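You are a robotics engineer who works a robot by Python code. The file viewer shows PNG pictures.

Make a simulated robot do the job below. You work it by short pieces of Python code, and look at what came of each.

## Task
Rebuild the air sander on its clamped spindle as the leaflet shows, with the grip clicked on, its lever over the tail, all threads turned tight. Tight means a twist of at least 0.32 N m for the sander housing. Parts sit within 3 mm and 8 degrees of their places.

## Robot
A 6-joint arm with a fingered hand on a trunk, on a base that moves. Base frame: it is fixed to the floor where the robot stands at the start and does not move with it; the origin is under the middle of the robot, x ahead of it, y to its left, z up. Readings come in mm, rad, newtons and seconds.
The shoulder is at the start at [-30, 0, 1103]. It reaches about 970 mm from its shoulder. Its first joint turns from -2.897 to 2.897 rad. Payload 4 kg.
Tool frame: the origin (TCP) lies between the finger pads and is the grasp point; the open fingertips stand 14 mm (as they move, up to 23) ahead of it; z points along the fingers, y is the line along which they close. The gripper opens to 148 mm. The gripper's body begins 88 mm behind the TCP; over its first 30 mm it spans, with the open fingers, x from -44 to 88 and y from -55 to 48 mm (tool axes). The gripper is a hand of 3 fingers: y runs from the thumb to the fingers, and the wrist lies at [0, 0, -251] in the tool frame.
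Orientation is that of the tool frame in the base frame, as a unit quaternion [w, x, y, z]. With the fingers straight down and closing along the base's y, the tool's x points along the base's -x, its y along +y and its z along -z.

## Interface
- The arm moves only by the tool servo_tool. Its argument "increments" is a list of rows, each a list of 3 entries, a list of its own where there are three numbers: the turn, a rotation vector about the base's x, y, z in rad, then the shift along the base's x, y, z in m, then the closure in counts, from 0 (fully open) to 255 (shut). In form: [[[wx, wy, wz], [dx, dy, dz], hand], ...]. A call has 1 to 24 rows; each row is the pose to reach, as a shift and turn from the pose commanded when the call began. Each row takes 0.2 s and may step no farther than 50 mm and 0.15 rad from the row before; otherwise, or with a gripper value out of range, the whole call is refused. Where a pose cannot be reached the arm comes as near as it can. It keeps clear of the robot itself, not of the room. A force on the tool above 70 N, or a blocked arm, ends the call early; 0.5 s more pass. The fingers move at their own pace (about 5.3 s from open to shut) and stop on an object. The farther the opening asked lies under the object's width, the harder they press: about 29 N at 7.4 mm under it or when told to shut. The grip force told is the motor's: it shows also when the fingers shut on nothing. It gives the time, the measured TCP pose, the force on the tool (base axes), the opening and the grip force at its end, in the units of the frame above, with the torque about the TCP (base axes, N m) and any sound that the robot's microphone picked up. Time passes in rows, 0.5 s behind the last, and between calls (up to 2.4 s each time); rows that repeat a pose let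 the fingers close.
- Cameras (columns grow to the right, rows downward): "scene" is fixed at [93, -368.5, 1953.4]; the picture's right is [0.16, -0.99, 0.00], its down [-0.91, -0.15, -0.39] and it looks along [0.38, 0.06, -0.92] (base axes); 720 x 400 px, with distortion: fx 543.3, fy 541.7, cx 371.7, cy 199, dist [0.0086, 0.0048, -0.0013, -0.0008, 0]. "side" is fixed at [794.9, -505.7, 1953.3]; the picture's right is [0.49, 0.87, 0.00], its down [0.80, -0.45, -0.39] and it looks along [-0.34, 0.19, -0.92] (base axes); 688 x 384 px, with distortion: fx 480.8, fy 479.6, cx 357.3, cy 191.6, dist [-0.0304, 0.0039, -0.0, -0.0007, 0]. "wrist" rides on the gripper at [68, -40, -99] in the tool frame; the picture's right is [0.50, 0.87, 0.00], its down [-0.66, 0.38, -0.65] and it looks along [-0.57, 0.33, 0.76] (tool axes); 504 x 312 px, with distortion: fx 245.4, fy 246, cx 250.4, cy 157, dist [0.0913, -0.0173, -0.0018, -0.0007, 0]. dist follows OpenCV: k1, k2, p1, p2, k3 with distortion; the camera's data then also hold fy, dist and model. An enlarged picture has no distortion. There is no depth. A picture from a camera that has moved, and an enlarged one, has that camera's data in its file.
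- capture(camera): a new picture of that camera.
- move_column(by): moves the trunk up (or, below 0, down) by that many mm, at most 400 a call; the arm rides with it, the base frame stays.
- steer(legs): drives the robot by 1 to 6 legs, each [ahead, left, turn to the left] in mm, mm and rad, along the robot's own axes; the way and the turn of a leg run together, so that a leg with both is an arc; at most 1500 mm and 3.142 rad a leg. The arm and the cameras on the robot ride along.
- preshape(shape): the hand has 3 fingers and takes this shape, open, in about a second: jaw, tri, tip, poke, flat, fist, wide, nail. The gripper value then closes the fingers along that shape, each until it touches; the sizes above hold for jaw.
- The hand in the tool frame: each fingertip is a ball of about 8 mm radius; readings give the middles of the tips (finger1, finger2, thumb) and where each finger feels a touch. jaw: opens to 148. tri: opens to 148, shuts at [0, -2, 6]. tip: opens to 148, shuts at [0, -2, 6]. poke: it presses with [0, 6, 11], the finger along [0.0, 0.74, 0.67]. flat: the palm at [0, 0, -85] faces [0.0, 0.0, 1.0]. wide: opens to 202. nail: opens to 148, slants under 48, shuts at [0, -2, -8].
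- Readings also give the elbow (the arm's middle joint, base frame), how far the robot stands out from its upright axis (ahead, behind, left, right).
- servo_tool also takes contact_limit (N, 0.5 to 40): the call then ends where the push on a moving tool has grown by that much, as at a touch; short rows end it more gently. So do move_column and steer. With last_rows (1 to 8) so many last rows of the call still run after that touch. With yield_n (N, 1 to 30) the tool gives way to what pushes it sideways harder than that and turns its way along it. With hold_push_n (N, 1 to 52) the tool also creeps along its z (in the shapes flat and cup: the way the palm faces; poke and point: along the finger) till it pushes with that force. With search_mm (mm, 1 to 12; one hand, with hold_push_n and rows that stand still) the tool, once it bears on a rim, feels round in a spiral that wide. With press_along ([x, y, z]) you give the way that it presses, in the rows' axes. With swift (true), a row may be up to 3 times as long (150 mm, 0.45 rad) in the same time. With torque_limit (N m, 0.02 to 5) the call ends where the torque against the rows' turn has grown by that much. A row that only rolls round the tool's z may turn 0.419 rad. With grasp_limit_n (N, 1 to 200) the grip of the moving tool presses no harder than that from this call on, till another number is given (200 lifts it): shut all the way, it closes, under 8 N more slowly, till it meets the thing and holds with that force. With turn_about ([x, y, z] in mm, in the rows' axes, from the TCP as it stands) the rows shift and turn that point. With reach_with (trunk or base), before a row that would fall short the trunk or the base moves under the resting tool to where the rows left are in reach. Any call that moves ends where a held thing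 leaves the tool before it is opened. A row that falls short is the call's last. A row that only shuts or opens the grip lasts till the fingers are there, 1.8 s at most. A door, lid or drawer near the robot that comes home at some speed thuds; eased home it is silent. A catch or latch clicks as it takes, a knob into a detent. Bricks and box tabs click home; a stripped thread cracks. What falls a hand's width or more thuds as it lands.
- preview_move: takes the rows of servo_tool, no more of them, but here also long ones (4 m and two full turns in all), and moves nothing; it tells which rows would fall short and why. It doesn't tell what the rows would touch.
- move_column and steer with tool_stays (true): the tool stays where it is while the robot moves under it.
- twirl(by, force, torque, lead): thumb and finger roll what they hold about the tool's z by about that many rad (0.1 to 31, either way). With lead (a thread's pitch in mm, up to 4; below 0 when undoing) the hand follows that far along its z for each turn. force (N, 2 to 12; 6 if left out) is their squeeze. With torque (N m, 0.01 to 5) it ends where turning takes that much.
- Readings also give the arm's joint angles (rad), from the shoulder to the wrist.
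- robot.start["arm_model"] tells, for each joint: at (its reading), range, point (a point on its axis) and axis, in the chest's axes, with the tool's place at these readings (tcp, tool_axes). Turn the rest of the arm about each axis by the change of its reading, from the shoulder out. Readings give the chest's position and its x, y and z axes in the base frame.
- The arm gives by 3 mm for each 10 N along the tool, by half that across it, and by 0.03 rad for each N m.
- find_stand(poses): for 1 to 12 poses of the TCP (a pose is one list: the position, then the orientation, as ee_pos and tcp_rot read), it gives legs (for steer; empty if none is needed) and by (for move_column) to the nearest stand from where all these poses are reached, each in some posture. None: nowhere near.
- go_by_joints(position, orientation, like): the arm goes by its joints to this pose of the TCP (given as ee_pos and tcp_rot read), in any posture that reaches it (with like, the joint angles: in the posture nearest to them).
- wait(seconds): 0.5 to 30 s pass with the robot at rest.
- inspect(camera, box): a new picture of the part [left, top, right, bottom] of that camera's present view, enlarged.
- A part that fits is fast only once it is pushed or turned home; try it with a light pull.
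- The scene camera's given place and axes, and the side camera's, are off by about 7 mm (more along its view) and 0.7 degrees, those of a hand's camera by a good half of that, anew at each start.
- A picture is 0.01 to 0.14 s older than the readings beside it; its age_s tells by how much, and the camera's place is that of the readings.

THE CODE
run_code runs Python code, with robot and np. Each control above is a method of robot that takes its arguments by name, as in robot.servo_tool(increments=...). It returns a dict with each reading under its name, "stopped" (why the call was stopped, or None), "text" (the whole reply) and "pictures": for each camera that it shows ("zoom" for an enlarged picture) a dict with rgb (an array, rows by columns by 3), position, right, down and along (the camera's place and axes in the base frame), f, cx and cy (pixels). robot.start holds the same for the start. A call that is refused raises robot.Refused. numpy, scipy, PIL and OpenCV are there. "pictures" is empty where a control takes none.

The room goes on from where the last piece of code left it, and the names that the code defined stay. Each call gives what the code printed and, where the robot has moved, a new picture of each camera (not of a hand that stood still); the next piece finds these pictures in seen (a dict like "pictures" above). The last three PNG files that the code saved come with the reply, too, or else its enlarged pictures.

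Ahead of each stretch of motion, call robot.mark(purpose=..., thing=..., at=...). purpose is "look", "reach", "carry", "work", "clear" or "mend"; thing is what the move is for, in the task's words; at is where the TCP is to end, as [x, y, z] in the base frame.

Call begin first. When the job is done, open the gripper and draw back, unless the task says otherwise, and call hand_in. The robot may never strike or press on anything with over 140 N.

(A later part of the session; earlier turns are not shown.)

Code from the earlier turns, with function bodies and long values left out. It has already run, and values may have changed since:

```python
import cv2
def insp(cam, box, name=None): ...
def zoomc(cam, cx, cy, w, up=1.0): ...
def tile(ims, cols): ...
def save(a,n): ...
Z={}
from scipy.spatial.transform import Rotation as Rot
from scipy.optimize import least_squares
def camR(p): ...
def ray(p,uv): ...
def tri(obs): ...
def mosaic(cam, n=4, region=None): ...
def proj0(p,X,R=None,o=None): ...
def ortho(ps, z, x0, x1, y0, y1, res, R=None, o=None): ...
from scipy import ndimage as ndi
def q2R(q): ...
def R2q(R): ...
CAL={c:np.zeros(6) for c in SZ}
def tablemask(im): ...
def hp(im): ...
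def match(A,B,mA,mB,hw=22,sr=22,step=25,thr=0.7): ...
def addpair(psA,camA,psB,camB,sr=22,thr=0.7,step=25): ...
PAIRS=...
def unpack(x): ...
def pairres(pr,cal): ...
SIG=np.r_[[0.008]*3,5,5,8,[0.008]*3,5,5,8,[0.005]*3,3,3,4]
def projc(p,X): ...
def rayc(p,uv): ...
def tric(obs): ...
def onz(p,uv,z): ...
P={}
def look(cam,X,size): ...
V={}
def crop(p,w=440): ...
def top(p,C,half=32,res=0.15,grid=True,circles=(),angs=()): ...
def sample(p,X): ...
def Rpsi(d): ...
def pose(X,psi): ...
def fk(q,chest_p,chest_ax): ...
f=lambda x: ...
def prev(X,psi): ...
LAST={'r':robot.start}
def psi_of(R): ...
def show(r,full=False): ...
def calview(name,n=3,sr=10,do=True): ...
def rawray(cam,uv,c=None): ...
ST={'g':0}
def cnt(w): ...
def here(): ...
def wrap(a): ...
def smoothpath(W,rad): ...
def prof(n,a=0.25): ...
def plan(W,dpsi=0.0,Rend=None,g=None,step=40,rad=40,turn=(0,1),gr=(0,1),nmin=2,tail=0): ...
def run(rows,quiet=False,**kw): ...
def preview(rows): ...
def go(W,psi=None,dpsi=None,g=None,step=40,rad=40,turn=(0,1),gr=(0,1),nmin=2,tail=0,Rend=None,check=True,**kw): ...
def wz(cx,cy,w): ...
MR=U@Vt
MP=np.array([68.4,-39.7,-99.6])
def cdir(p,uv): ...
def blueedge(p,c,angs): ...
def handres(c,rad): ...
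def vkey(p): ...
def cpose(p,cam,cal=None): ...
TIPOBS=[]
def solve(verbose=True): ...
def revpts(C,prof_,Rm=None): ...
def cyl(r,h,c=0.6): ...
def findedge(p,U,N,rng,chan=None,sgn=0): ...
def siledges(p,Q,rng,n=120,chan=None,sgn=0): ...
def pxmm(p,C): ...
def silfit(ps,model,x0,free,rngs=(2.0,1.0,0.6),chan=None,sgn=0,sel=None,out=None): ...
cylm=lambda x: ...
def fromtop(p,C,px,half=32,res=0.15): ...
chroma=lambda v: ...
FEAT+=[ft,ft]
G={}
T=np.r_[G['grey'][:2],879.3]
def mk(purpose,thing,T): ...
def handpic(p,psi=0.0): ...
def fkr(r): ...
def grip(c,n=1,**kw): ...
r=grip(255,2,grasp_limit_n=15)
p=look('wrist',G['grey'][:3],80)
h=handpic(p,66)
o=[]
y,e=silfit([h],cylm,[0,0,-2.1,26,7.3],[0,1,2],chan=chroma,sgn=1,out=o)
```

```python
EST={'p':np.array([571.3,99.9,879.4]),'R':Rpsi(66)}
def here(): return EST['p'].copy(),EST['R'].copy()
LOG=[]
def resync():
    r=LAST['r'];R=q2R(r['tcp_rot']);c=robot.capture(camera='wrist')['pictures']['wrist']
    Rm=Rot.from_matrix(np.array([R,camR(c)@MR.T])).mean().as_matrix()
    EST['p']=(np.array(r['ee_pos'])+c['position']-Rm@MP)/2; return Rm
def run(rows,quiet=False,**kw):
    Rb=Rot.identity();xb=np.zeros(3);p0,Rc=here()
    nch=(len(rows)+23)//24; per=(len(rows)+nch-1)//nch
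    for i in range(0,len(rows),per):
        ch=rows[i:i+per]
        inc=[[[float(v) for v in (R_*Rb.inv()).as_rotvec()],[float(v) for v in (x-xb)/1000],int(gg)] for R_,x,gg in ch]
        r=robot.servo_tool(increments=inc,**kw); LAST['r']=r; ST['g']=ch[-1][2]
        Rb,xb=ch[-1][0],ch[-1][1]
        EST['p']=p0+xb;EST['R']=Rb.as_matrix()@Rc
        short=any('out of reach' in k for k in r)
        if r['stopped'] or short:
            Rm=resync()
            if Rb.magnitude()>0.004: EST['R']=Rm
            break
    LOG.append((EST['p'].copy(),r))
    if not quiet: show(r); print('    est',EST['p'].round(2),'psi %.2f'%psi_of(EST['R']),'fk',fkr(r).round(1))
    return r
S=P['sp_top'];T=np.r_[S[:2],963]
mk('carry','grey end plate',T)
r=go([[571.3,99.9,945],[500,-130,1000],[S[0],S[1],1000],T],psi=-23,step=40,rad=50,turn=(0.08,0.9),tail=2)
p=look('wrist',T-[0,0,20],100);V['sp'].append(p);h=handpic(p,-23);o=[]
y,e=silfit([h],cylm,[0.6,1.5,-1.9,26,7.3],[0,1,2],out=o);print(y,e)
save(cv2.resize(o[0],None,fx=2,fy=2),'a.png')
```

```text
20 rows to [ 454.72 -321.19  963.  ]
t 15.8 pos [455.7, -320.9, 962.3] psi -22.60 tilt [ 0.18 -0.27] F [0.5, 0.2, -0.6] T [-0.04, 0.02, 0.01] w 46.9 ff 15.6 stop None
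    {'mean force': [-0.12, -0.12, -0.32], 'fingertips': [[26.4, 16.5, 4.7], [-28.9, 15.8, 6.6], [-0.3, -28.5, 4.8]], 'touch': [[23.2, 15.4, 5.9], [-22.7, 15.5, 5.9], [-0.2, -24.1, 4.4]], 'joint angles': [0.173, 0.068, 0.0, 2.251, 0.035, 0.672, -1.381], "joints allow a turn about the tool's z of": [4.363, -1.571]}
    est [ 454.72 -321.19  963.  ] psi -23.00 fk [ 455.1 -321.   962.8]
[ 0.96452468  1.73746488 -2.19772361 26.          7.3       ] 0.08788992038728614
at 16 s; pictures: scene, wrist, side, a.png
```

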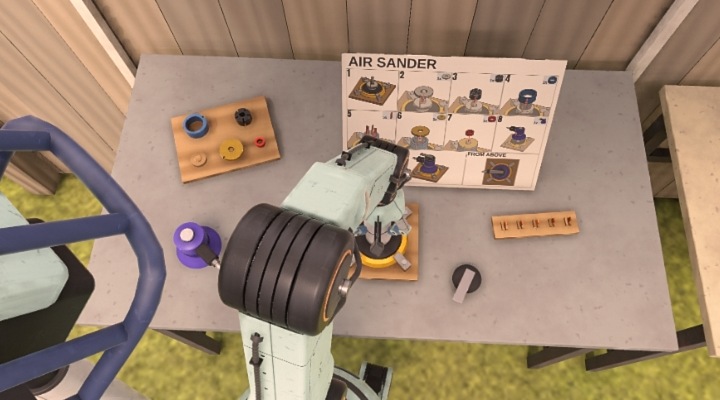

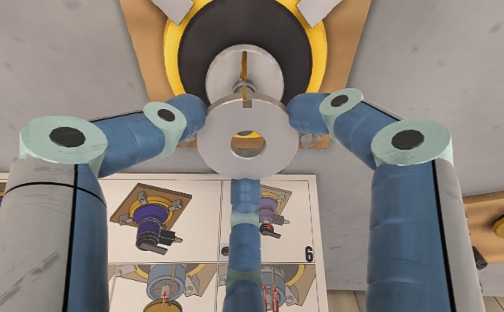

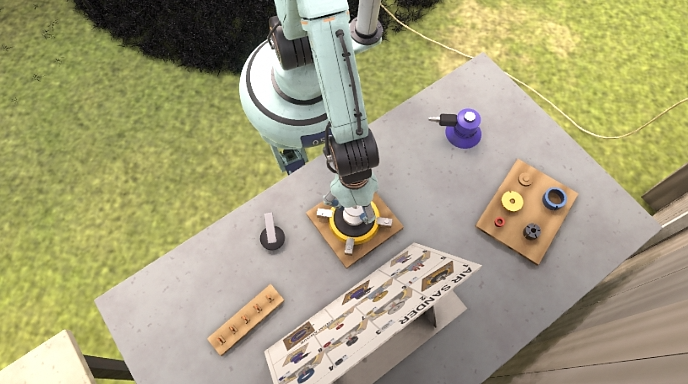

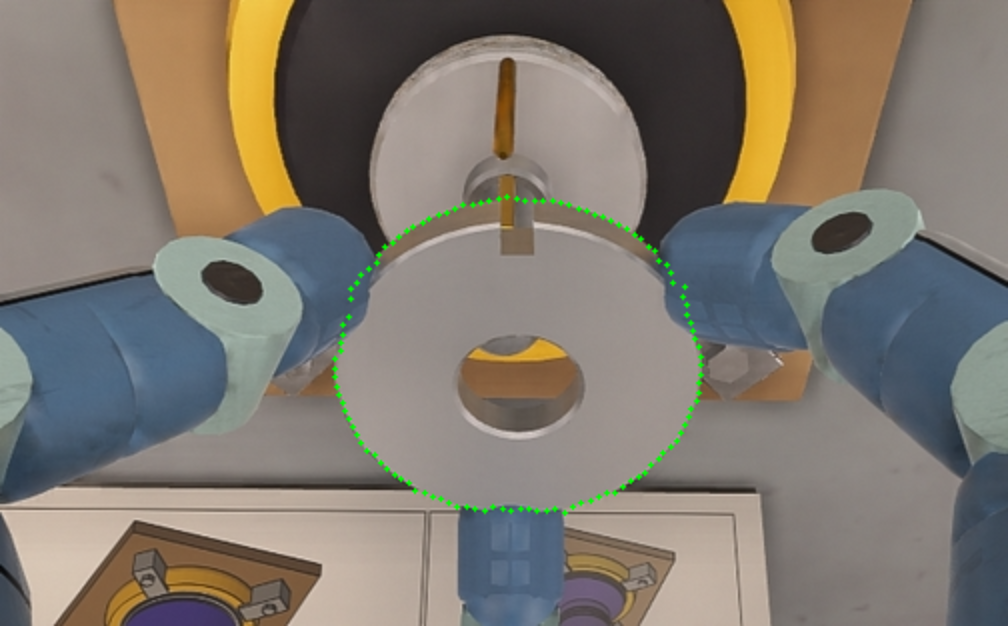

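```python
def circedges(p,C,r,rng,angs,chan=None,sgn=0,Rm=None,gmin=0):
    a=np.radians(np.array(angs,float));D=np.c_[np.cos(a),np.sin(a),0*a];Tn=np.c_[-np.sin(a),np.cos(a),0*a]
    if Rm is not None: D=D@Rm.T;Tn=Tn@Rm.T
    U=projc(p,C+r*D);t=projc(p,C+r*D+0.1*Tn)-U;N=np.c_[t[:,1],-t[:,0]];N/=np.linalg.norm(N,axis=1)[:,None]
    N*=np.sign(((projc(p,C+(r+0.1)*D)-U)*N).sum(1))[:,None]
    E,ok,g=findedge(p,U,N,max(2.5,rng*pxmm(p,C)),chan,sgn);return E[ok&(g>gmin)]
def onzs(p,E,z):
    R,o=cpose(p,p['cam']);d=np.c_[(E[:,0]-p['cx'])/p['f'],(E[:,1]-p['cy'])/p['f'],np.ones(len(E))]@R.T
    return o+d*((z-o[2])/d[:,2])[:,None]
def circfit(ps,x0,free,rngs=(2.5,1.2,0.7),angs=range(0,360,3),chan=None,sgn=0,out=None,gmin=0):
    x=np.array(x0,float);free=list(free)
    for rg in rngs:
        ed=[circedges(p,x[:3],x[3],rg,angs,chan,sgn,gmin=gmin) for p in ps]
        def f(y):
            xx=x.copy();xx[free]=y
            return np.concatenate([np.linalg.norm(onzs(p,E,xx[2])[:,:2]-xx[:2],axis=1)-xx[3] for p,E in zip(ps,ed)])
        s=least_squares(f,x[free],loss='cauchy',f_scale=0.15 if rg<2 else 0.5);x[free]=s.x
    if out is not None:
        for p,E in zip(ps,ed):
            im=p['rgb'].copy()
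            for e in E: cv2.circle(im,(int(round(e[0])),int(round(e[1]))),1,(0,255,0),-1)
            out.append(im)
    return x,float(np.median(np.abs(s.fun))),len(s.fun)
W4=look('wrist',[S[0],S[1],890],170)
PN=look('wrist',[S[0]-16,S[1]-2,932],50)
o=[]
red_=lambda v:v[...,0]-v[...,2]
x,e,n=circfit([Z['sc_sp'],Z['si_sp'],Z['w0_sp']]+V['sp'][3:5],[S[0],S[1],879,49],range(4),chan=red_,sgn=1,out=o,gmin=3);print(x,e,n);DISC=x
y,e,n=circfit([W4],x,range(3),chan=red_,sgn=1,out=o,gmin=3);print(y,e,n)
y,e,n=circfit([handpic(W4,-23)],x-np.r_[EST['p'],0],range(3),chan=red_,sgn=1,gmin=3);print(y,e,n)
save(tile([crop(i,504) for i in o],3),'a.png')
save(cv2.resize(PN['rgb'],None,fx=2,fy=2,interpolation=cv2.INTER_CUBIC),'b.png')
save(tile([top(p,P[k],half=9,res=0.06) for k in ['sp_top','pin_top','pin_base'] for p in V['sp'][:5]],5),'c.png')
```

```text
[ 454.66303389 -321.07929493  878.19659252   49.77087469] 0.07418432125209051 507
[ 454.78809147 -321.08420777  876.69257308   49.77087469] 0.005551706205132234 55
[ -0.78449902  -0.63163918 -86.3071864   49.77087469] 0.012368795794991172 55
at 16 s; pictures: a.png, b.png, c.png
```

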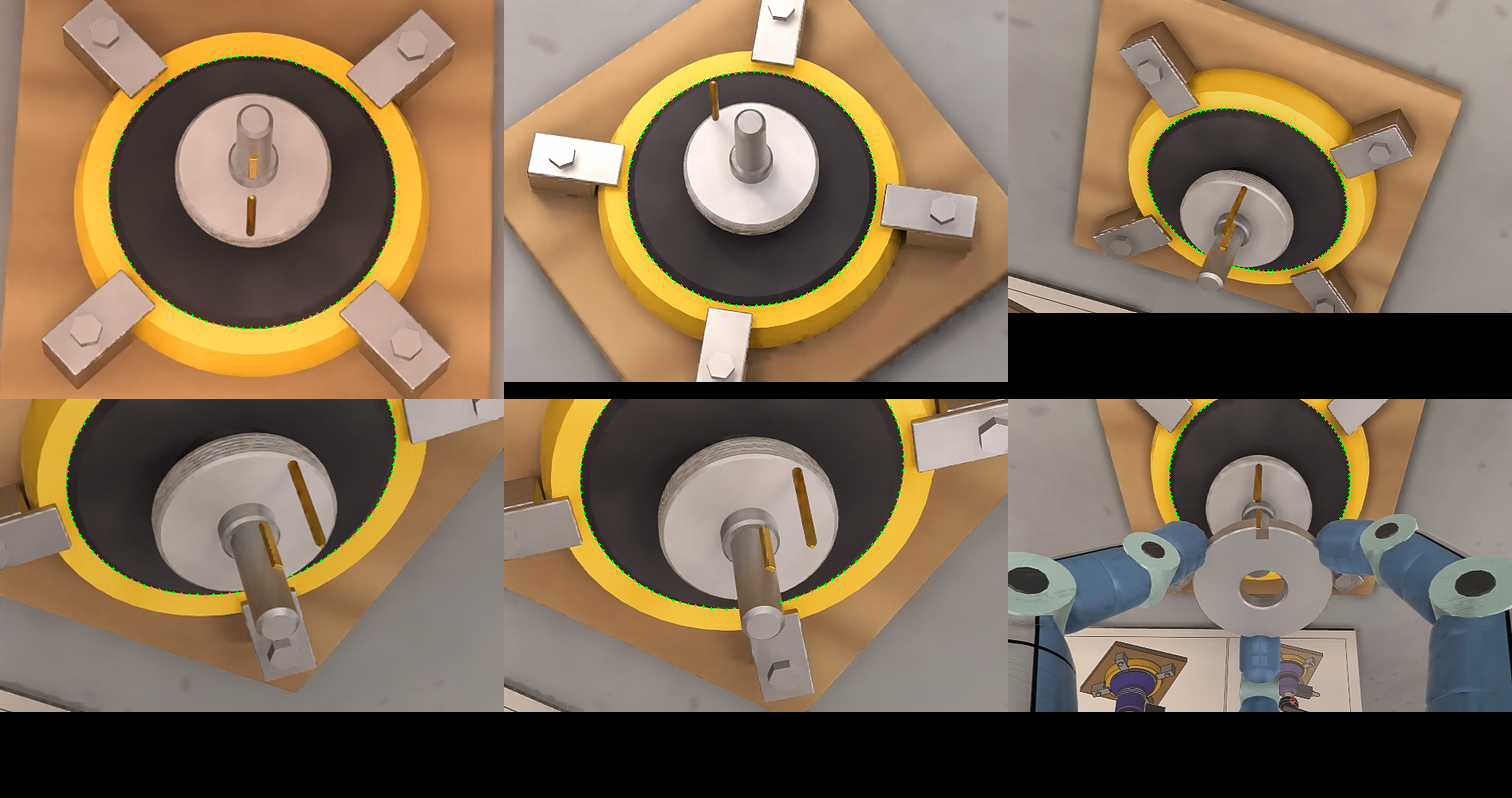

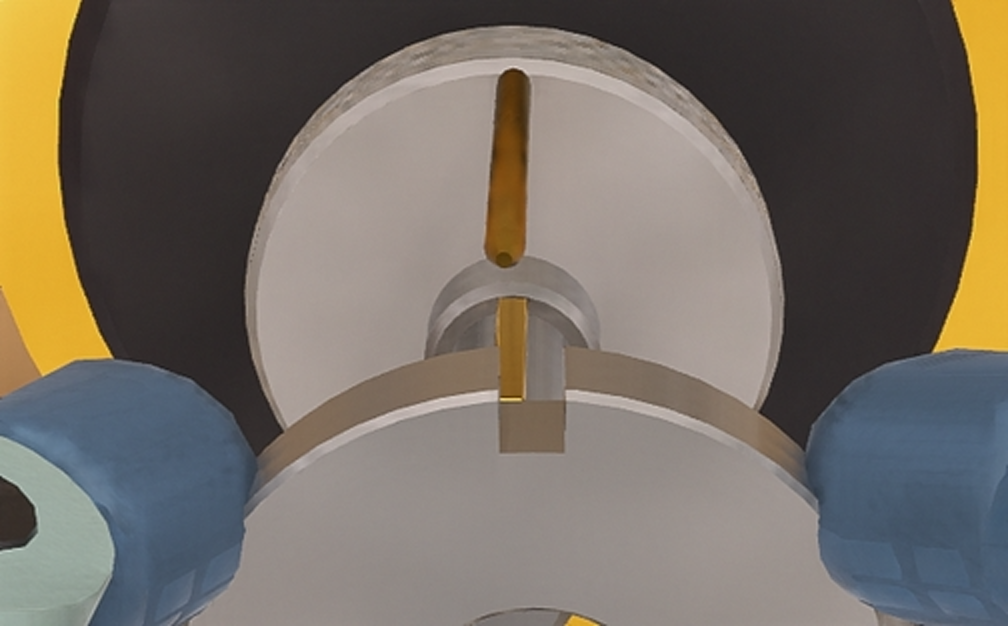

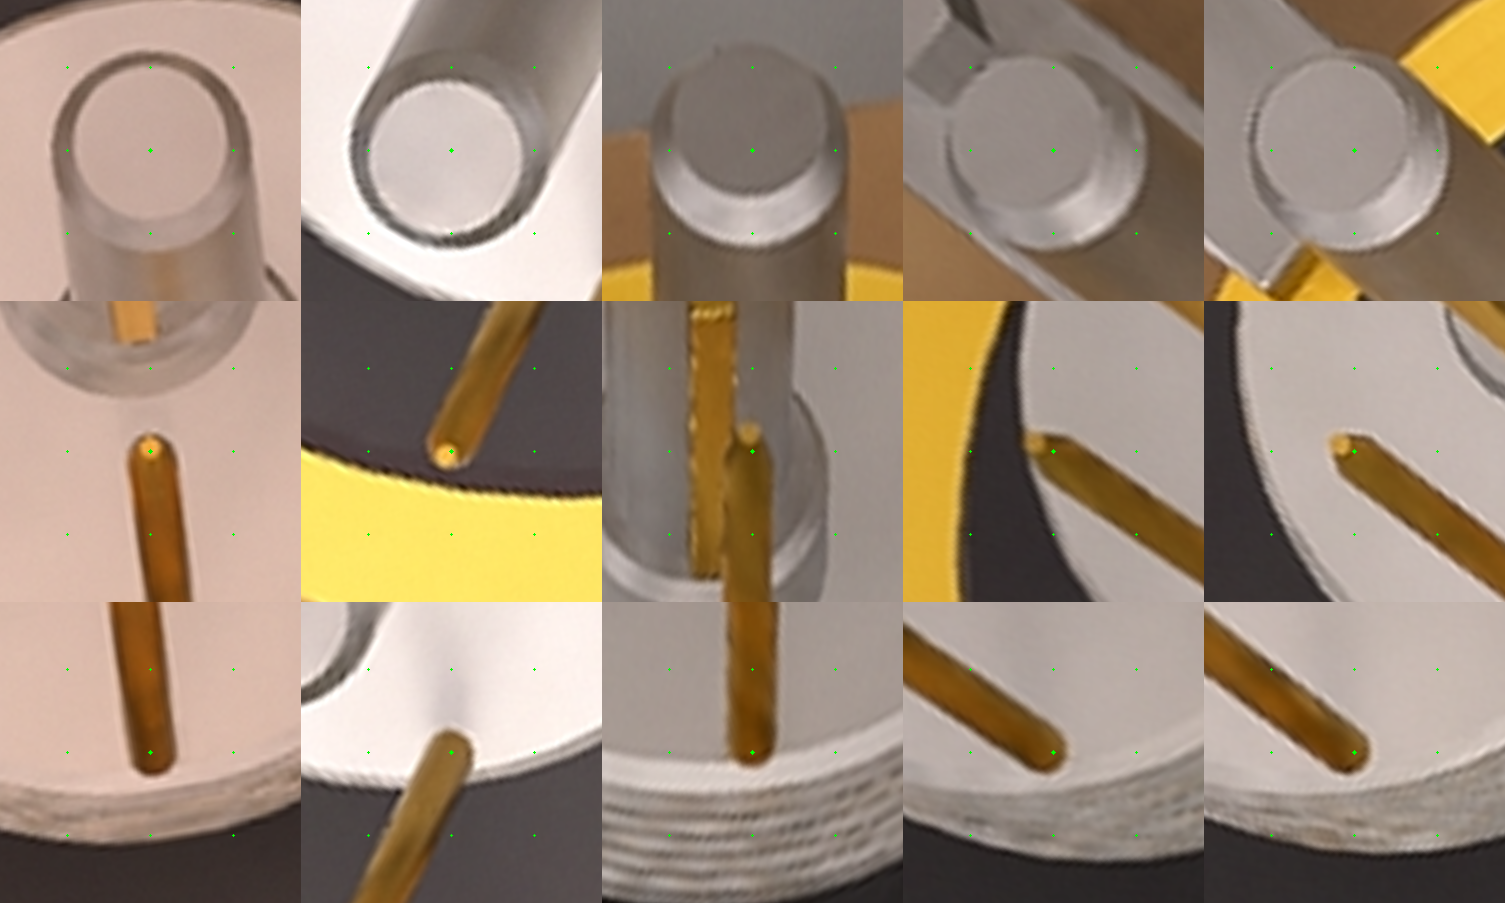

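```python
def half(u,v,k=2): return ((u+0.5)/k-0.5,(v+0.5)/k-0.5)
pk={'sp_top':[(150,141),(145,157),(146,119),(123,132),(129,133)],'pin_top':[(150,145),(146,154),(147,131),(132,142),(136,143)],'pin_base':[(152,149),(148,150),(149,142),(140,147),(142,147)]}
LM={k:[(p,fromtop(p,P[k],c,9,0.06)) for p,c in zip(V['sp'][:5],v)] for k,v in pk.items()}
LM['pin_top'].append((PN,half(503.5,259.5)));LM['pin_base'].append((PN,half(513,84)))
# grey plate centre seen from the grasp pose
p=V['grey'][4];y,e=silfit([p],cylm,G['grey'],[0,1,3],chan=chroma,sgn=1);FEAT[2].append((p,projc(p,y[:3]-[0,0,3])))
ft=[]
for p in [Z['sc_sp'],Z['si_sp'],Z['w0_sp'],W4]:
    y,e,n=circfit([p],DISC,[0,1,3],chan=red_,sgn=1,gmin=3);print(y.round(2));ft.append((p,projc(p,y[:3])))
FEAT+=list(LM.values())+[ft]
calview('w4',do=False)
import inspect as _i
def solve(verbose=True):
    keys=[]
    for pr in PAIRS:
        if pr['cA']=='wrist' and vkey(pr['pA']) not in keys: keys.append(vkey(pr['pA']))
    for ft in FEAT:
        for p,uv in ft:
            if p['cam']=='wrist' and vkey(p) not in keys: keys.append(vkey(p))
    NS=np.tile([0.0015]*3+[0.7]*3,len(keys))
    x0=np.r_[CAL['scene'],CAL['side'],CAL['wrist'],CAL['zt'],CAL.get('rad',[8.5,8.5]),np.concatenate([CAL.get('nu',{}).get(k,np.zeros(6)) for k in keys])]
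    def unp(x):
        c=unpack(x);c['rad']=x[19:21];c['nu']={k:x[21+6*i:27+6*i] for i,k in enumerate(keys)};return c
    def parts(x):
        cal=unp(x); r={'prior':x[:18]/SIG,'nu':x[21:]/NS,'pair':[],'feat':[],'tip':[]}
        for pr in PAIRS:
            e=pairres(pr,cal)/0.4; n=np.linalg.norm(e,axis=1,keepdims=True)
            r['pair'].append((e*np.sqrt(np.log1p(n**2)/(n**2+1e-12))).ravel())
        for ft in FEAT:
            rs=[]
            for p,uv in ft:
                R,o=cpose(p,p['cam'],cal);rs.append((o,R@cdir(p,uv)))
            A=sum(np.eye(3)-np.outer(d,d) for o,d in rs);b=sum((np.eye(3)-np.outer(d,d))@o for o,d in rs);X=np.linalg.solve(A,b)
            r['feat']+= [np.cross(X-o,d)/0.2 for o,d in rs]
        c=cal['wrist'];R=MR@Rot.from_rotvec(c[:3]).as_matrix();o=MP+MR@c[3:]
        for ds,tp,k in TIPOBS: r['tip'].append((np.linalg.norm(np.cross(tp-o,ds@R.T),axis=1)-cal['rad'][min(k,1)])/1.5)
        for k in ['pair','feat','tip']: r[k]=np.concatenate(r[k])
        return r
    s=least_squares(lambda x:np.concatenate(list(parts(x).values())),x0,x_scale=np.r_[SIG,5,1,1,NS])
    CAL.update(unp(s.x)); sd=np.sqrt(np.diag(np.linalg.inv(s.jac.T@s.jac)))
    for k in ['scene','side','wrist']: print(k,np.degrees(CAL[k][:3]).round(2),CAL[k][3:].round(1),'sd',np.degrees(unpack(sd)[k][:3]).round(2),unpack(sd)[k][3:].round(1))
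    print('zt',CAL['zt'].round(2),sd[18].round(2),'rad',CAL['rad'].round(2),{k:float(np.sqrt(np.mean(v**2)).round(2)) for k,v in parts(s.x).items()})
    if verbose:
        for k in keys: print(np.array(k),np.degrees(CAL['nu'][k][:3]).round(2),CAL['nu'][k][3:].round(1))
solve()
for k in LM: P[k],e=tric(LM[k]);print(k,P[k].round(2),e.round(2))
DISC,e,n=circfit([Z['sc_sp'],Z['si_sp'],Z['w0_sp'],W4]+V['sp'][3:5],DISC,range(4),chan=red_,sgn=1,gmin=3);print(DISC,e)
G['grey'],e=silfit(V['grey'],cylm,G['grey'],range(5),chan=chroma,sgn=1);print('grey',G['grey'].round(2),e)
def tcp_of(p):
    R,o=cpose(p,'wrist');c=CAL['wrist'];Rm=MR@Rot.from_rotvec(c[:3]).as_matrix();Rt=R@Rm.T
    return o-Rt@(MP+MR@c[3:]),Rt
for p in [V['grey'][4],PN]:
    t,Rt=tcp_of(p);print('tcp',t.round(2),psi_of(Rt),np.degrees(Rt[:2,2]))
y,e=silfit([V['sp'][5]],cylm,np.r_[t+[1,1.7,-2.2],26,7.3],[0,1,2]);print('plate',y,e)
nn=[onz(PN,half(*uv),y[2]) for uv in [(500,452.5),(564.5,452.5)]];d=(nn[0]+nn[1])/2-y[:3];print(nn,np.linalg.norm(d),np.degrees(np.arctan2(d[1],d[0]))%360)
d=P['pin_top']-P['sp_top'];print(np.linalg.norm(d[:2]),np.degrees(np.arctan2(d[1],d[0]))%360)
save(PN['rgb'],'a.png')
```

```text
[ 454.65 -321.16  878.2    49.77]
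[ 454.73 -321.09  878.2    49.77]
[ 454.69 -321.09  878.2    49.78]
[ 454.17 -321.13  878.2    49.36]
wrist side 3 0.79
  before [-0.29  0.79] 0.84
wrist scene 3 0.81
  before [-0.44  0.83] 0.94
scene [-0.3 -0.  -0.3] [-2.6 -0.2  7.3] sd [0.01 0.04 0.07] [0.7 0.6 1.5]
side [ 0.11 -0.34 -0.17] [ 7.8 -0.3 -0.3] sd [0.02 0.04 0.07] [1.2 0.9 1.5]
wrist [-0.04  0.46 -0.22] [2.5 0.  3.9] sd [0.05 0.07 0.07] [0.4 0.6 1.2]
zt 849.92 1.37 rad [8.8  8.35] {'prior': 0.74, 'nu': 0.47, 'pair': 0.34, 'feat': 0.35, 'tip': 0.28}
[ 128.2 -323.7 1293.2] [-0.01  0.03  0.  ] [ 0.3 -0.3  0.4]
[ 254.1 -584.6 1292.2] [ 0.03 -0.08 -0.  ] [ 0.3  0.1 -0.1]
[ 287.  -514.9 1265.1] [-0.01  0.12 -0.03] [-0.2 -0.4 -0.2]
[ 576.2   14.7 1028.5] [-0.02 -0.   -0.01] [-0.5  0.4 -0.1]
[ 376.9 -329.7 1062.5] [-0.02 -0.03  0.01] [ 0.1  0.5 -0.5]
[580.5  22.2 979.4] [0.03 0.01 0.  ] [ 0.2 -0.8 -0. ]
sp_top [ 454.81 -320.9   949.78] [0.21 0.17 0.14 0.11 0.05]
pin_top [ 430.86 -323.84  941.71] [0.18 0.16 0.12 0.13 0.09 0.06]
pin_base [ 430.91 -323.8   904.49] [0.2  0.2  0.04 0.15 0.12 0.06]
[ 454.71733306 -320.90228387  877.94702923   49.80532681] 0.0026482683717645727
grey [571.09 100.83 877.12  26.09   7.61] 0.08439344950921529
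tcp [571.72 100.19 879.34] 66.2537480931854 [0.09089062 0.01604691]
tcp [ 455.55 -319.99  963.66] -22.769404881880124 [ 0.0918888  -0.28701221]
plate [ 456.4430879  -318.2503709   961.60184638   26.            7.3       ] 0.10686104830016446
[array([ 435.27189226, -323.02610234,  961.60184638]), array([ 434.70368488, -318.85431158,  961.60184638])] 21.623253389522894 187.145849735233
24.13267154564562 186.99647334054535
at 16 s; pictures: a.png
```

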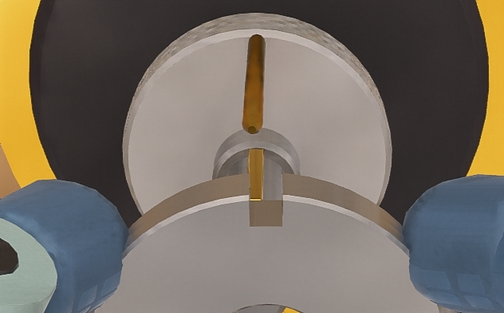

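```python
def findedge(p,U,N,rng,chan=None,sgn=0):
    im=p['rgb'].astype(np.float32); pad=10; t=np.arange(-int(rng*4)-pad,int(rng*4)+pad+1)*0.25
    S=U[:,None,:]+t[None,:,None]*N[:,None,:]
    v=np.stack([ndi.map_coordinates(im[...,c],[S[...,1],S[...,0]],order=1,mode='nearest') for c in range(3)],-1)
    if chan is not None: v=chan(v)[...,None]
    g=ndi.gaussian_filter1d(v,3,axis=1,order=1,mode='nearest')[:,pad:-pad];t=t[pad:-pad]
    g=np.linalg.norm(g,axis=-1) if sgn==0 else sgn*g[...,0]
    k=g.argmax(1); h,w=im.shape[:2]
    ok=(k>0)&(k<len(t)-1)&(U[:,0]>3)&(U[:,0]<w-4)&(U[:,1]>3)&(U[:,1]<h-4)
    k=np.clip(k,1,len(t)-2);i=np.arange(len(k));a,b,c=g[i,k-1],g[i,k],g[i,k+1]
    d=np.clip(0.5*(a-c)/(a-2*b+c-1e-9),-1,1)*0.25
    return U+(t[k]+d)[:,None]*N, ok, b
def up(im,k=2): return cv2.resize(im,None,fx=k,fy=k,interpolation=cv2.INTER_CUBIC)
EST['p']=np.array([455.55,-319.99,963.66]);S=P['sp_top']
T=EST['p']+[-1.85,-2.65,-11.3]
mk('carry','grey end plate',[T[0],T[1],913.5])
r=go([T+[0,0,7],T],psi=-23.1,step=5,rad=4,tail=2)
p=look('wrist',[S[0]-8,S[1]-1,948],50);PN2=p
save(up(p['rgb']),'a.png')
h=handpic(p,-23.1)
save(top(h,[1,1.7,-2.1],half=30,res=0.07,circles=[4.6,9.1,25.4]),'b.png')
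```

```text
6 rows to [ 453.7  -322.64  952.36]
t 17.3 pos [454.6, -323.7, 954.2] psi -23.18 tilt [ 0.18 -0.27] F [-0.6, 0.0, -0.6] T [-0.01, 0.01, -0.04] w 46.5 ff 14.7 stop None
    {'mean force': [-0.24, -0.16, -0.39], 'fingertips': [[27.1, 15.9, 5.2], [-26.5, 17.8, 6.0], [-0.3, -28.9, 6.9]], 'touch': [[22.2, 15.0, 5.0], [-23.1, 15.2, 5.5], [-0.2, -24.3, 6.2]], 'joint angles': [0.182, 0.089, 0.0, 2.264, 0.038, 0.637, -1.384], "joints allow a turn about the tool's z of": [4.363, -1.571]}
    est [ 453.7  -322.64  952.36] psi -23.10 fk [ 453.9 -324.3  952.2]
at 17 s; pictures: scene, wrist, side, a.png, b.png
```

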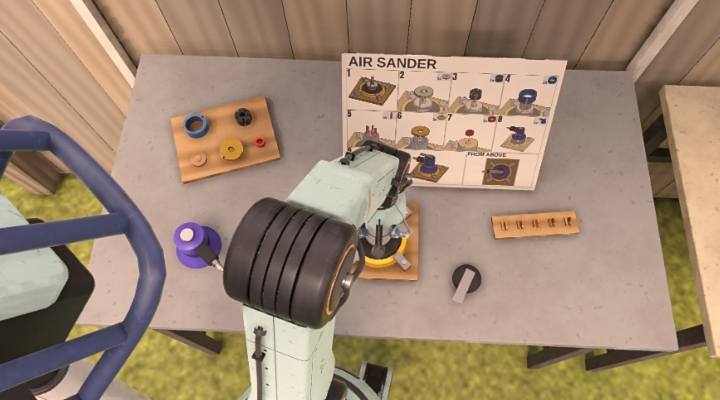

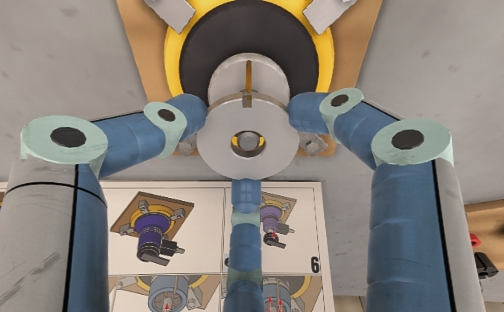

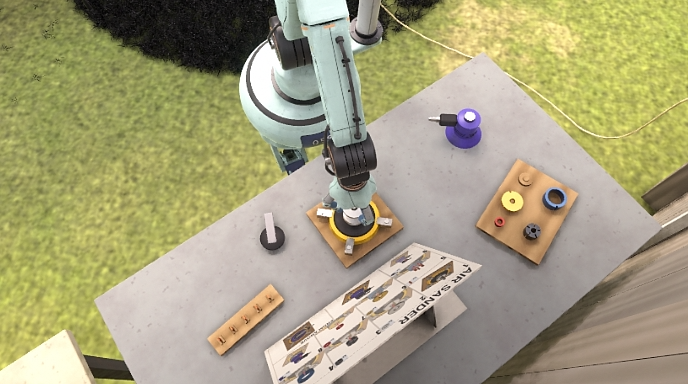

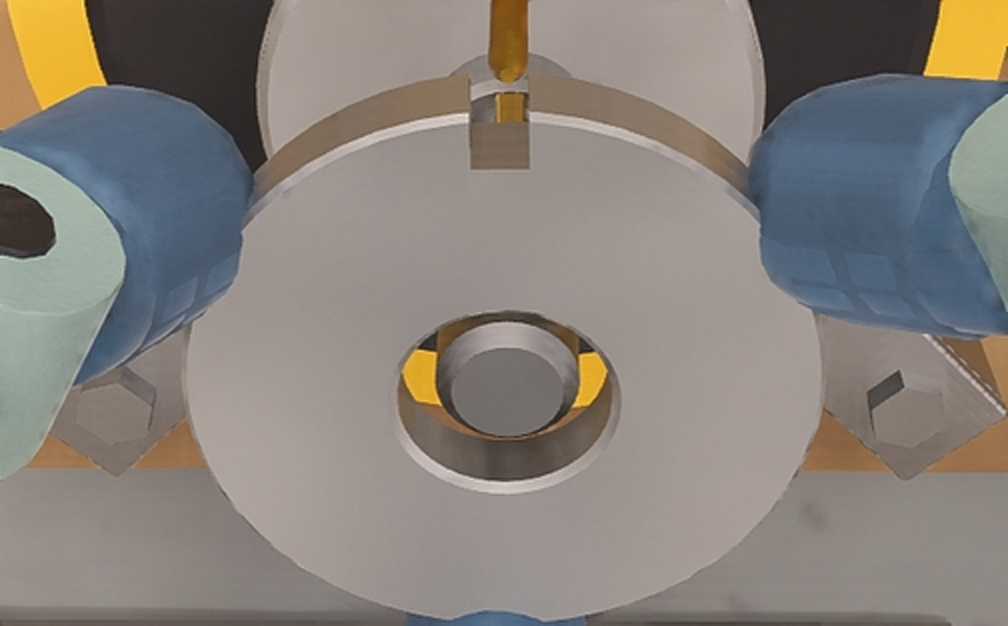

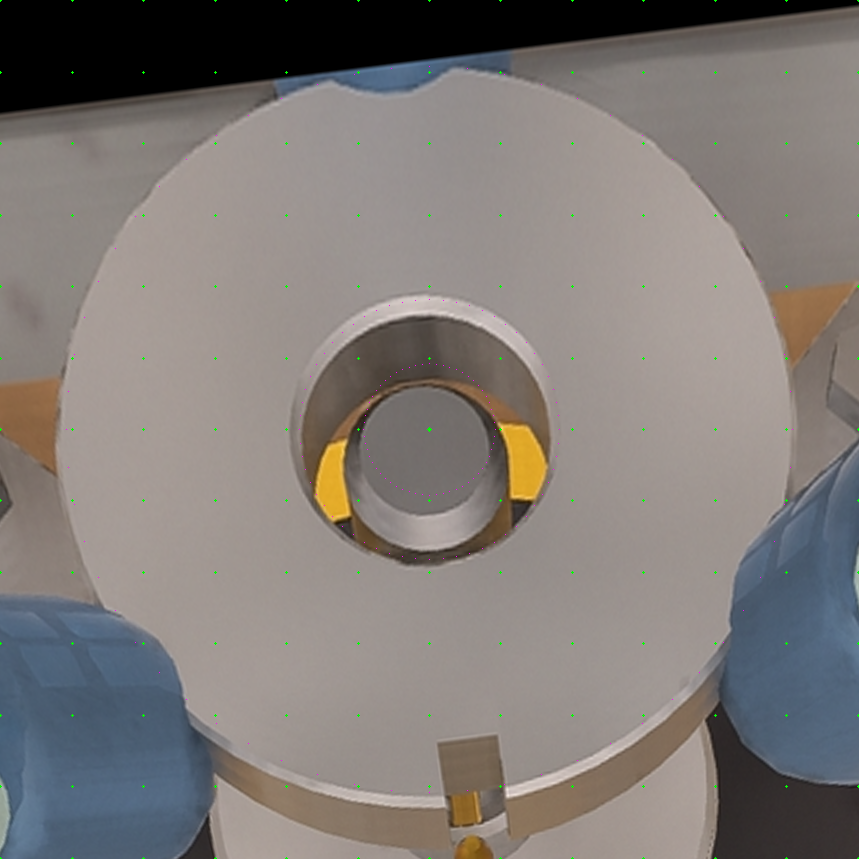

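```python
discm=lambda x:revpts(x[:3],[(x[3],0),(x[3],-x[4])])
def seldisc(p,E,N):
    im=p['rgb'].astype(float);g=lambda U:np.stack([ndi.map_coordinates(im[...,c],[U[:,1],U[:,0]],order=1,mode='nearest') for c in range(3)],-1)
    a=g(E+2.5*N);b=g(E-2.5*N)
    return (a[:,0]-a[:,2]>70)&(a[:,2]<0.5*a[:,0])&(b.max(1)<100)&(b[:,2]<b[:,0]+8)
lum=lambda v:v[...,1]
FAR=[Z['sc_sp'],Z['si_sp'],Z['w0_sp']]+V['sp'][3:5]
DISC,e=silfit(FAR+[W4],discm,[S[0],S[1],879,49.7,2],range(5),chan=lum,sgn=1,sel=seldisc);print(DISC,e)
for p in FAR+[W4]: print(silfit([p],discm,DISC,[0,1,3],chan=lum,sgn=1,sel=seldisc))
def pnp(sils=(),points=(),guess=None,rngs=(3,1.2,0.7),sp=1.0,out=None,verbose=True):
    """sils: (pic,Q,chan,sgn,sel); points: (pic,uv,X). Sets the nuisance of this view."""
    p0=(list(sils)+list(points))[0][0];key=vkey(p0);CAL['nu'][key]=np.zeros(6)
    NS=np.array([0.0012]*3+[sp]*3)
    for rg in rngs:
        ed=[]
        for p,Q,chan,sgn,sel in sils:
            k=pxmm(p,Q.mean(0));E,N=siledges(p,Q,max(rg*k,2),n=160,chan=chan,sgn=sgn)
            if sel is not None: m=sel(p,E,N);E=E[m];N=N[m]
            ed.append((E,N,k))
        def f(n,raw=False):
            CAL['nu'][key]=n;r=[n/NS];rw=[]
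            for (p,Q,*_),(E,N,k) in zip(sils,ed):
                e=((E*N).sum(1)-(projc(p,Q)@N.T).max(0))/k;rw.append(e);e=e/0.2
                r.append(np.sign(e)*np.sqrt(np.log1p(e**2))*0.7)
            for p,uv,X in points:
                e=(projc(p,X)-uv)/pxmm(p,X);rw.append(e);r.append(e/0.08)
            return rw if raw else np.concatenate(r)
        s=least_squares(f,CAL['nu'][key],x_scale=NS);rw=f(s.x,True)
    t,Rt=tcp_of(p0)
    if verbose: print('pnp tcp',t.round(2),'psi %.2f'%psi_of(Rt),'tilt',np.degrees(Rt[:2,2]).round(2),'nu',np.degrees(s.x[:3]).round(2),s.x[3:].round(2),'res',[(len(e),round(float(np.median(np.abs(e))),2)) if len(e) else 0 for e in rw])
    if out is not None:
        for (p,*_),(E,N,k) in zip(sils,ed):
            im=p['rgb'].copy()
            for e in E: cv2.circle(im,(int(round(e[0])),int(round(e[1]))),1,(0,255,0),-1)
            out.append(im)
    return t,Rt
W5=look('wrist',[S[0],S[1],885],110)
o=[]
t,Rt=pnp([(W5,discm(DISC),lum,1,seldisc)],[(PN2,half(508.5,392),P['sp_top']),(PN2,half(508.5,74),P['pin_top'])],out=o)
y,e=silfit([PN2],cylm,np.r_[t+[1,1.7,-2.1],26,7.0],[0,1],out=o);print('plate',y,e)
print(circfit([PN2],np.r_[y[:3],9.4],[0,1,3],rngs=(0.5,0.3),angs=range(-100,100,4)))
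for uv,dz in [((500,168.5),0),((499.5,123),-7)]:
    n=onz(PN2,half(*uv),y[2]+dz);d=n-y[:3];print(n,np.linalg.norm(d[:2]),np.degrees(np.arctan2(d[1],d[0]))%360)
print(S,P['pin_top'])
save(tile(o,2),'a.png')
```

```text
[ 4.54698325e+02 -3.20915022e+02  8.77855688e+02  4.98195402e+01
 -1.28508143e-01] 0.04357115909559875
(array([ 4.54689536e+02, -3.20962738e+02,  8.77855688e+02,  4.98295999e+01,
       -1.28508143e-01]), 0.027714591732182742)
(array([ 4.54742761e+02, -3.20894323e+02,  8.77855688e+02,  4.98223837e+01,
       -1.28508143e-01]), 0.034818235789851895)
(array([ 4.54711135e+02, -3.20904365e+02,  8.77855688e+02,  4.98253754e+01,
       -1.28508143e-01]), 0.02845866198930873)
(array([ 4.54671070e+02, -3.20881318e+02,  8.77855688e+02,  4.98158303e+01,
       -1.28508143e-01]), 0.022272624322908083)
(array([ 4.54615566e+02, -3.20860926e+02,  8.77855688e+02,  4.98331581e+01,
       -1.28508143e-01]), 0.02272342108422035)
(array([ 4.54650566e+02, -3.21073854e+02,  8.77855688e+02,  4.96959548e+01,
       -1.28508143e-01]), 0.031851909166693816)
pnp tcp [ 454.23 -323.15  953.36] psi -23.16 tilt [ 0.17 -0.18] nu [0.02 0.03 0.03] [-0.43  1.08 -0.2 ] res [(67, 0.03), (2, 0.03), (2, 0.01)]
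plate [ 454.99492473 -321.2288078   951.26198435   26.            7.        ] 0.12819089342155984
(array([ 455.08856044, -321.18024055,  951.26198435,    9.51189384]), 0.014115850920319417, 45)
[ 433.51081305 -324.0741617   951.26198435] 21.67171182344815 187.5443424461122
[ 433.62869972 -324.17105482  944.26198435] 21.56785545371997 187.84063282225642
[ 454.81149698 -320.90374865  949.78319832] [ 430.85852572 -323.84330714  941.71153726]
at 17 s; pictures: a.png
```

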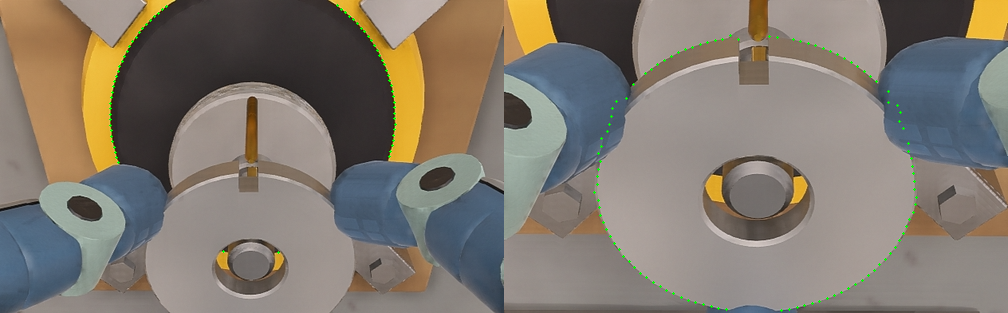

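```python
AX=np.array([454.75,-320.9]);PINAZ=187.0
EST['p']=t.copy()
T=np.r_[t[:2]+[-0.3,0.3],914.0]
mk('carry','grey end plate',T)
r=go([[T[0],T[1],951.5],T],psi=-23.7,step=5,rad=1,turn=(0,0.06),tail=2,contact_limit=4)
def seq(ps,n='a.png'): save(tile([up(p['rgb']) if isinstance(p,dict) else p for p in ps],1),n)
PN3=look('wrist',[S[0]-8,S[1]-1,920],70);seq([PN3])
```

```text
13 rows to [ 453.93 -322.85  914.  ]
t 19.9 pos [453.5, -324.1, 918.5] psi -23.65 tilt [ 0.09 -0.14] F [-1.9, -0.6, -0.5] T [-0.01, 0.03, -0.03] w 46.5 ff 15.4 stop stopped in row 10: the force on the tool changed by as much as was asked; the commanded pose now lies on the row's line, as far along as the tool got
    {'fingertips': [[26.8, 16.7, 5.8], [-26.5, 17.8, 6.0], [-0.3, -28.9, 6.9]], 'touch': [[22.7, 15.7, 6.5], [-22.6, 15.6, 5.0], [-0.2, -24.1, 6.4]], 'joint angles': [0.178, 0.166, 0.0, 2.29, 0.044, 0.534, -1.377], "joints allow a turn about the tool's z of": [4.363, -1.571], 'stopped in row 10': "the force on the tool changed by as much as was asked; the commanded pose now lies on the row's line, as far along as the tool got"}
    est [ 453.44 -322.92  918.62] psi -23.66 fk [ 453.4 -323.7  918.5]
at 20 s; pictures: scene, wrist, side, a.png
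```

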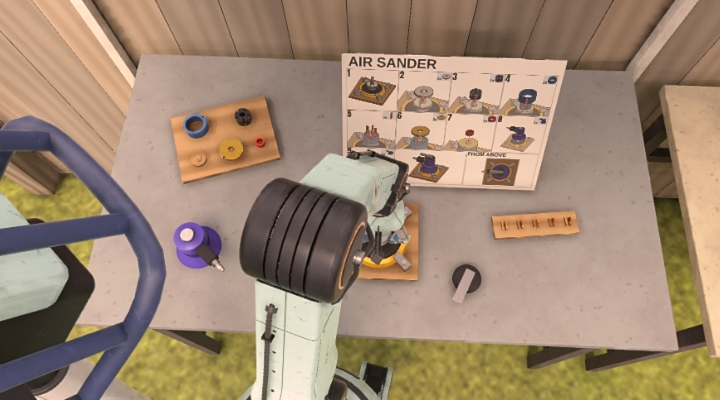

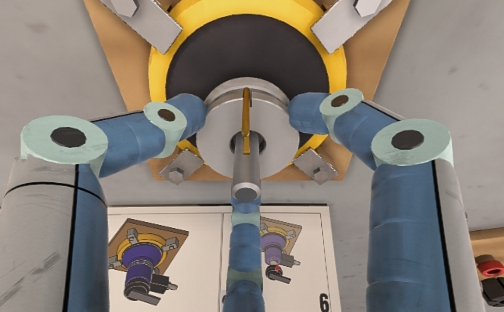

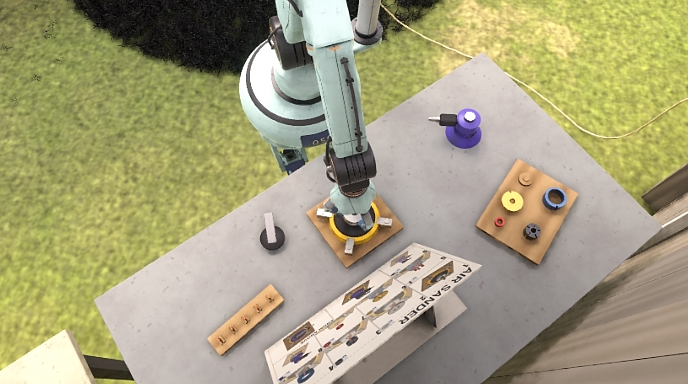

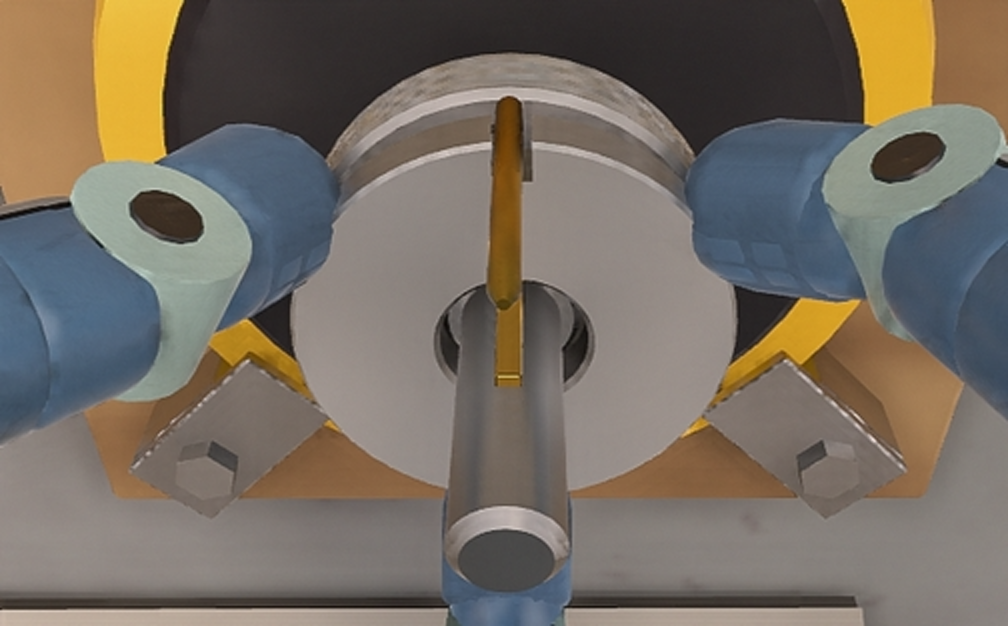

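```python
W6=look('wrist',[S[0],S[1],885],120);o=[]
t,Rt=pnp([(W6,discm(DISC),lum,1,seldisc)],[(PN3,half(506.5,560),P['sp_top']),(PN3,half(503,304),P['pin_top'])],out=o)
y,e=silfit([PN3],cylm,np.r_[t+[0.85,1.95,-2.1],26,7.0],[0,1],out=o);print('plate',y,e)
print(circfit([PN3],np.r_[y[:3],9.5],[0,1],rngs=(0.5,0.3),angs=list(range(50,140,4))+list(range(230,320,4))))
save(tile(o,2),'a.png')
```

```text
pnp tcp [ 453.86 -322.43  919.26] psi -23.68 tilt [ 0.16 -0.19] nu [-0.02 -0.04 -0.01] [-0.63  0.55 -0.13] res [(78, 0.03), (2, 0.04), (2, 0.05)]
plate [ 454.52436723 -320.61855871  917.15743044   26.            7.        ] 0.12880703924358722
(array([ 454.60098824, -320.51613055,  917.15743044,    9.5       ]), 0.03324076172492063, 43)
at 20 s; pictures: a.png
```

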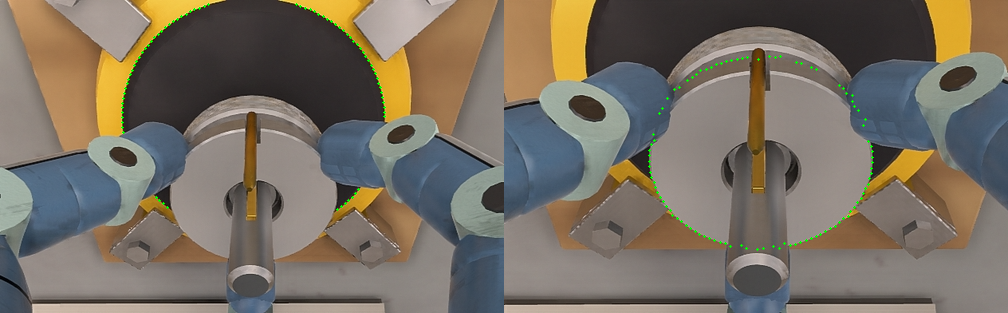

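```python
EST['p']=t.copy();EST['R']=Rpsi(-23.7)
T=np.r_[t[:2]+[0.0,-0.35],915.3]
r=go([[T[0],T[1],918.8],T],step=1.5,rad=0.3,tail=3,contact_limit=6)
PN3=look('wrist',[S[0]-8,S[1]-1,920],70);seq([PN3])
```

```text
7 rows to [ 453.86 -322.78  915.3 ]
t 21.4 pos [453.6, -324.6, 916.3] psi -23.65 tilt [ 0.18 -0.27] F [-0.5, -0.3, -0.2] T [0.01, -0.02, 0.01] w 46.5 ff 14.5 stop None
    {'mean force': [0.01, -0.91, 0.04], 'fingertips': [[26.8, 16.7, 5.8], [-26.5, 17.8, 6.0], [-0.3, -28.9, 6.9]], 'touch': [[23.8, 15.3, 5.9], [-22.8, 15.6, 6.1], [1.2, -23.5, 4.9]], 'joint angles': [0.178, 0.175, 0.0, 2.292, 0.045, 0.522, -1.379], "joints allow a turn about the tool's z of": [4.363, -1.571]}
    est [ 453.86 -322.78  915.3 ] psi -23.70 fk [ 453.7 -323.9  914.8]
at 21 s; pictures: scene, wrist, side, a.png
```

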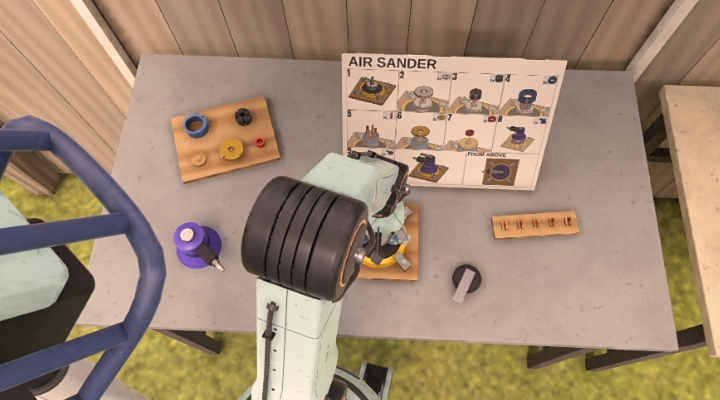

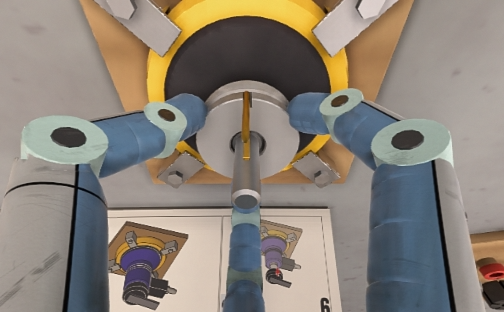

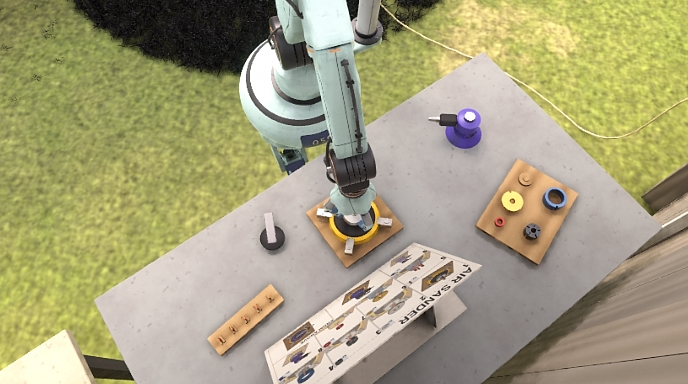

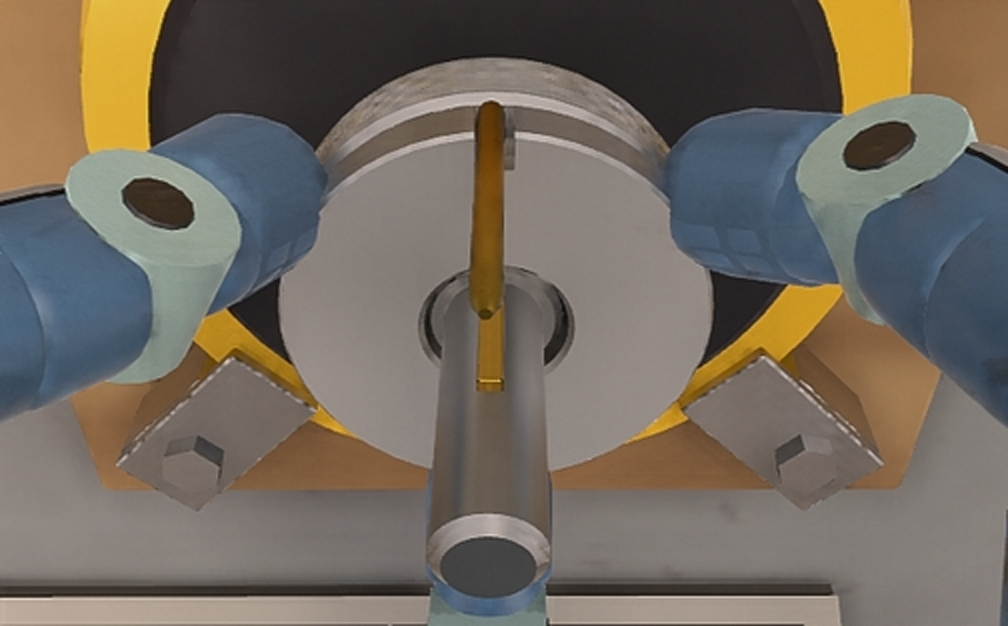

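```python
T=EST['p']+[0,-0.1,-2.2]
r=go(T,step=1.5,contact_limit=5)
mk('clear','grey end plate',EST['p'])
r=grip(cnt(62))
PN3=look('wrist',[S[0]-8,S[1]-1,920],70);W6=look('wrist',[S[0],S[1],885],120);o=[]
t,Rt=pnp([(W6,discm(DISC),lum,1,seldisc)],out=o)
y,e=silfit([PN3],cylm,np.r_[AX,911.5,26,7.0],[0,1,2],out=o);print('plate',y,e)
save(up(PN3['rgb']),'a.png')
RV=[V['rotor'][i] for i in (0,1,3)]
G['rotor'],e=silfit(RV,lambda x:revpts(x[:3],cyl(x[3],x[4],0.4)),G['rotor'],range(5),chan=lum,sgn=1);print(G['rotor'],e)
save(tile([top(p,G['rotor'][:3],half=20,res=0.08,angs=[94.5]+[94.5+180+72*k for k in range(5)]) for p in RV],3),'b.png')
```

```text
2 rows to [ 453.86 -322.88  913.1 ]
t 22.3 pos [453.1, -324.1, 913.4] psi -23.65 tilt [ 0.2  -0.16] F [-0.6, 0.0, 3.9] T [0.04, -0.02, 0.02] w 46.2 ff 14.6 stop None
    {'fingertips': [[26.9, 17.3, 5.7], [-26.5, 17.8, 6.0], [-0.3, -28.9, 6.9]], 'touch': [[22.9, 15.1, 5.0], [-22.8, 14.5, 6.4], [0.1, -24.2, 5.5]], 'joint angles': [0.182, 0.178, 0.0, 2.295, 0.049, 0.517, -1.388], "joints allow a turn about the tool's z of": [4.363, -1.571]}
    est [ 453.86 -322.88  913.1 ] psi -23.70 fk [ 452.5 -324.6  913.2]
t 23.3 pos [452.2, -325.0, 912.6] psi -23.65 tilt [ 0.09 -0.14] F [-0.2, 0.1, -0.8] T [-0.02, -0.02, -0.01] w 63.5 ff 0.0 stop None
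    {'mean force': [-0.12, 0.7, 1.5], 'fingertips': [[33.6, 19.7, 6.2], [-34.1, 20.7, 6.0], [0.6, -39.9, 6.6]], 'joint angles': [0.182, 0.18, 0.0, 2.295, 0.047, 0.515, -1.384], "joints allow a turn about the tool's z of": [4.363, -1.571]}
pnp tcp [ 453.04 -323.36  913.31] psi -23.66 tilt [ 0.08 -0.24] nu [-0.01  0.    0.  ] [0.01 0.41 0.03] res [(84, 0.04)]
plate [ 453.72013865 -321.3016575   913.01586461   26.            7.        ] 0.03205736014130429
[689.44814663  28.24771459 884.13297177  17.86975501  21.97518881] 0.09049437398864751
at 23 s; pictures: scene, wrist, side, a.png, b.png
```

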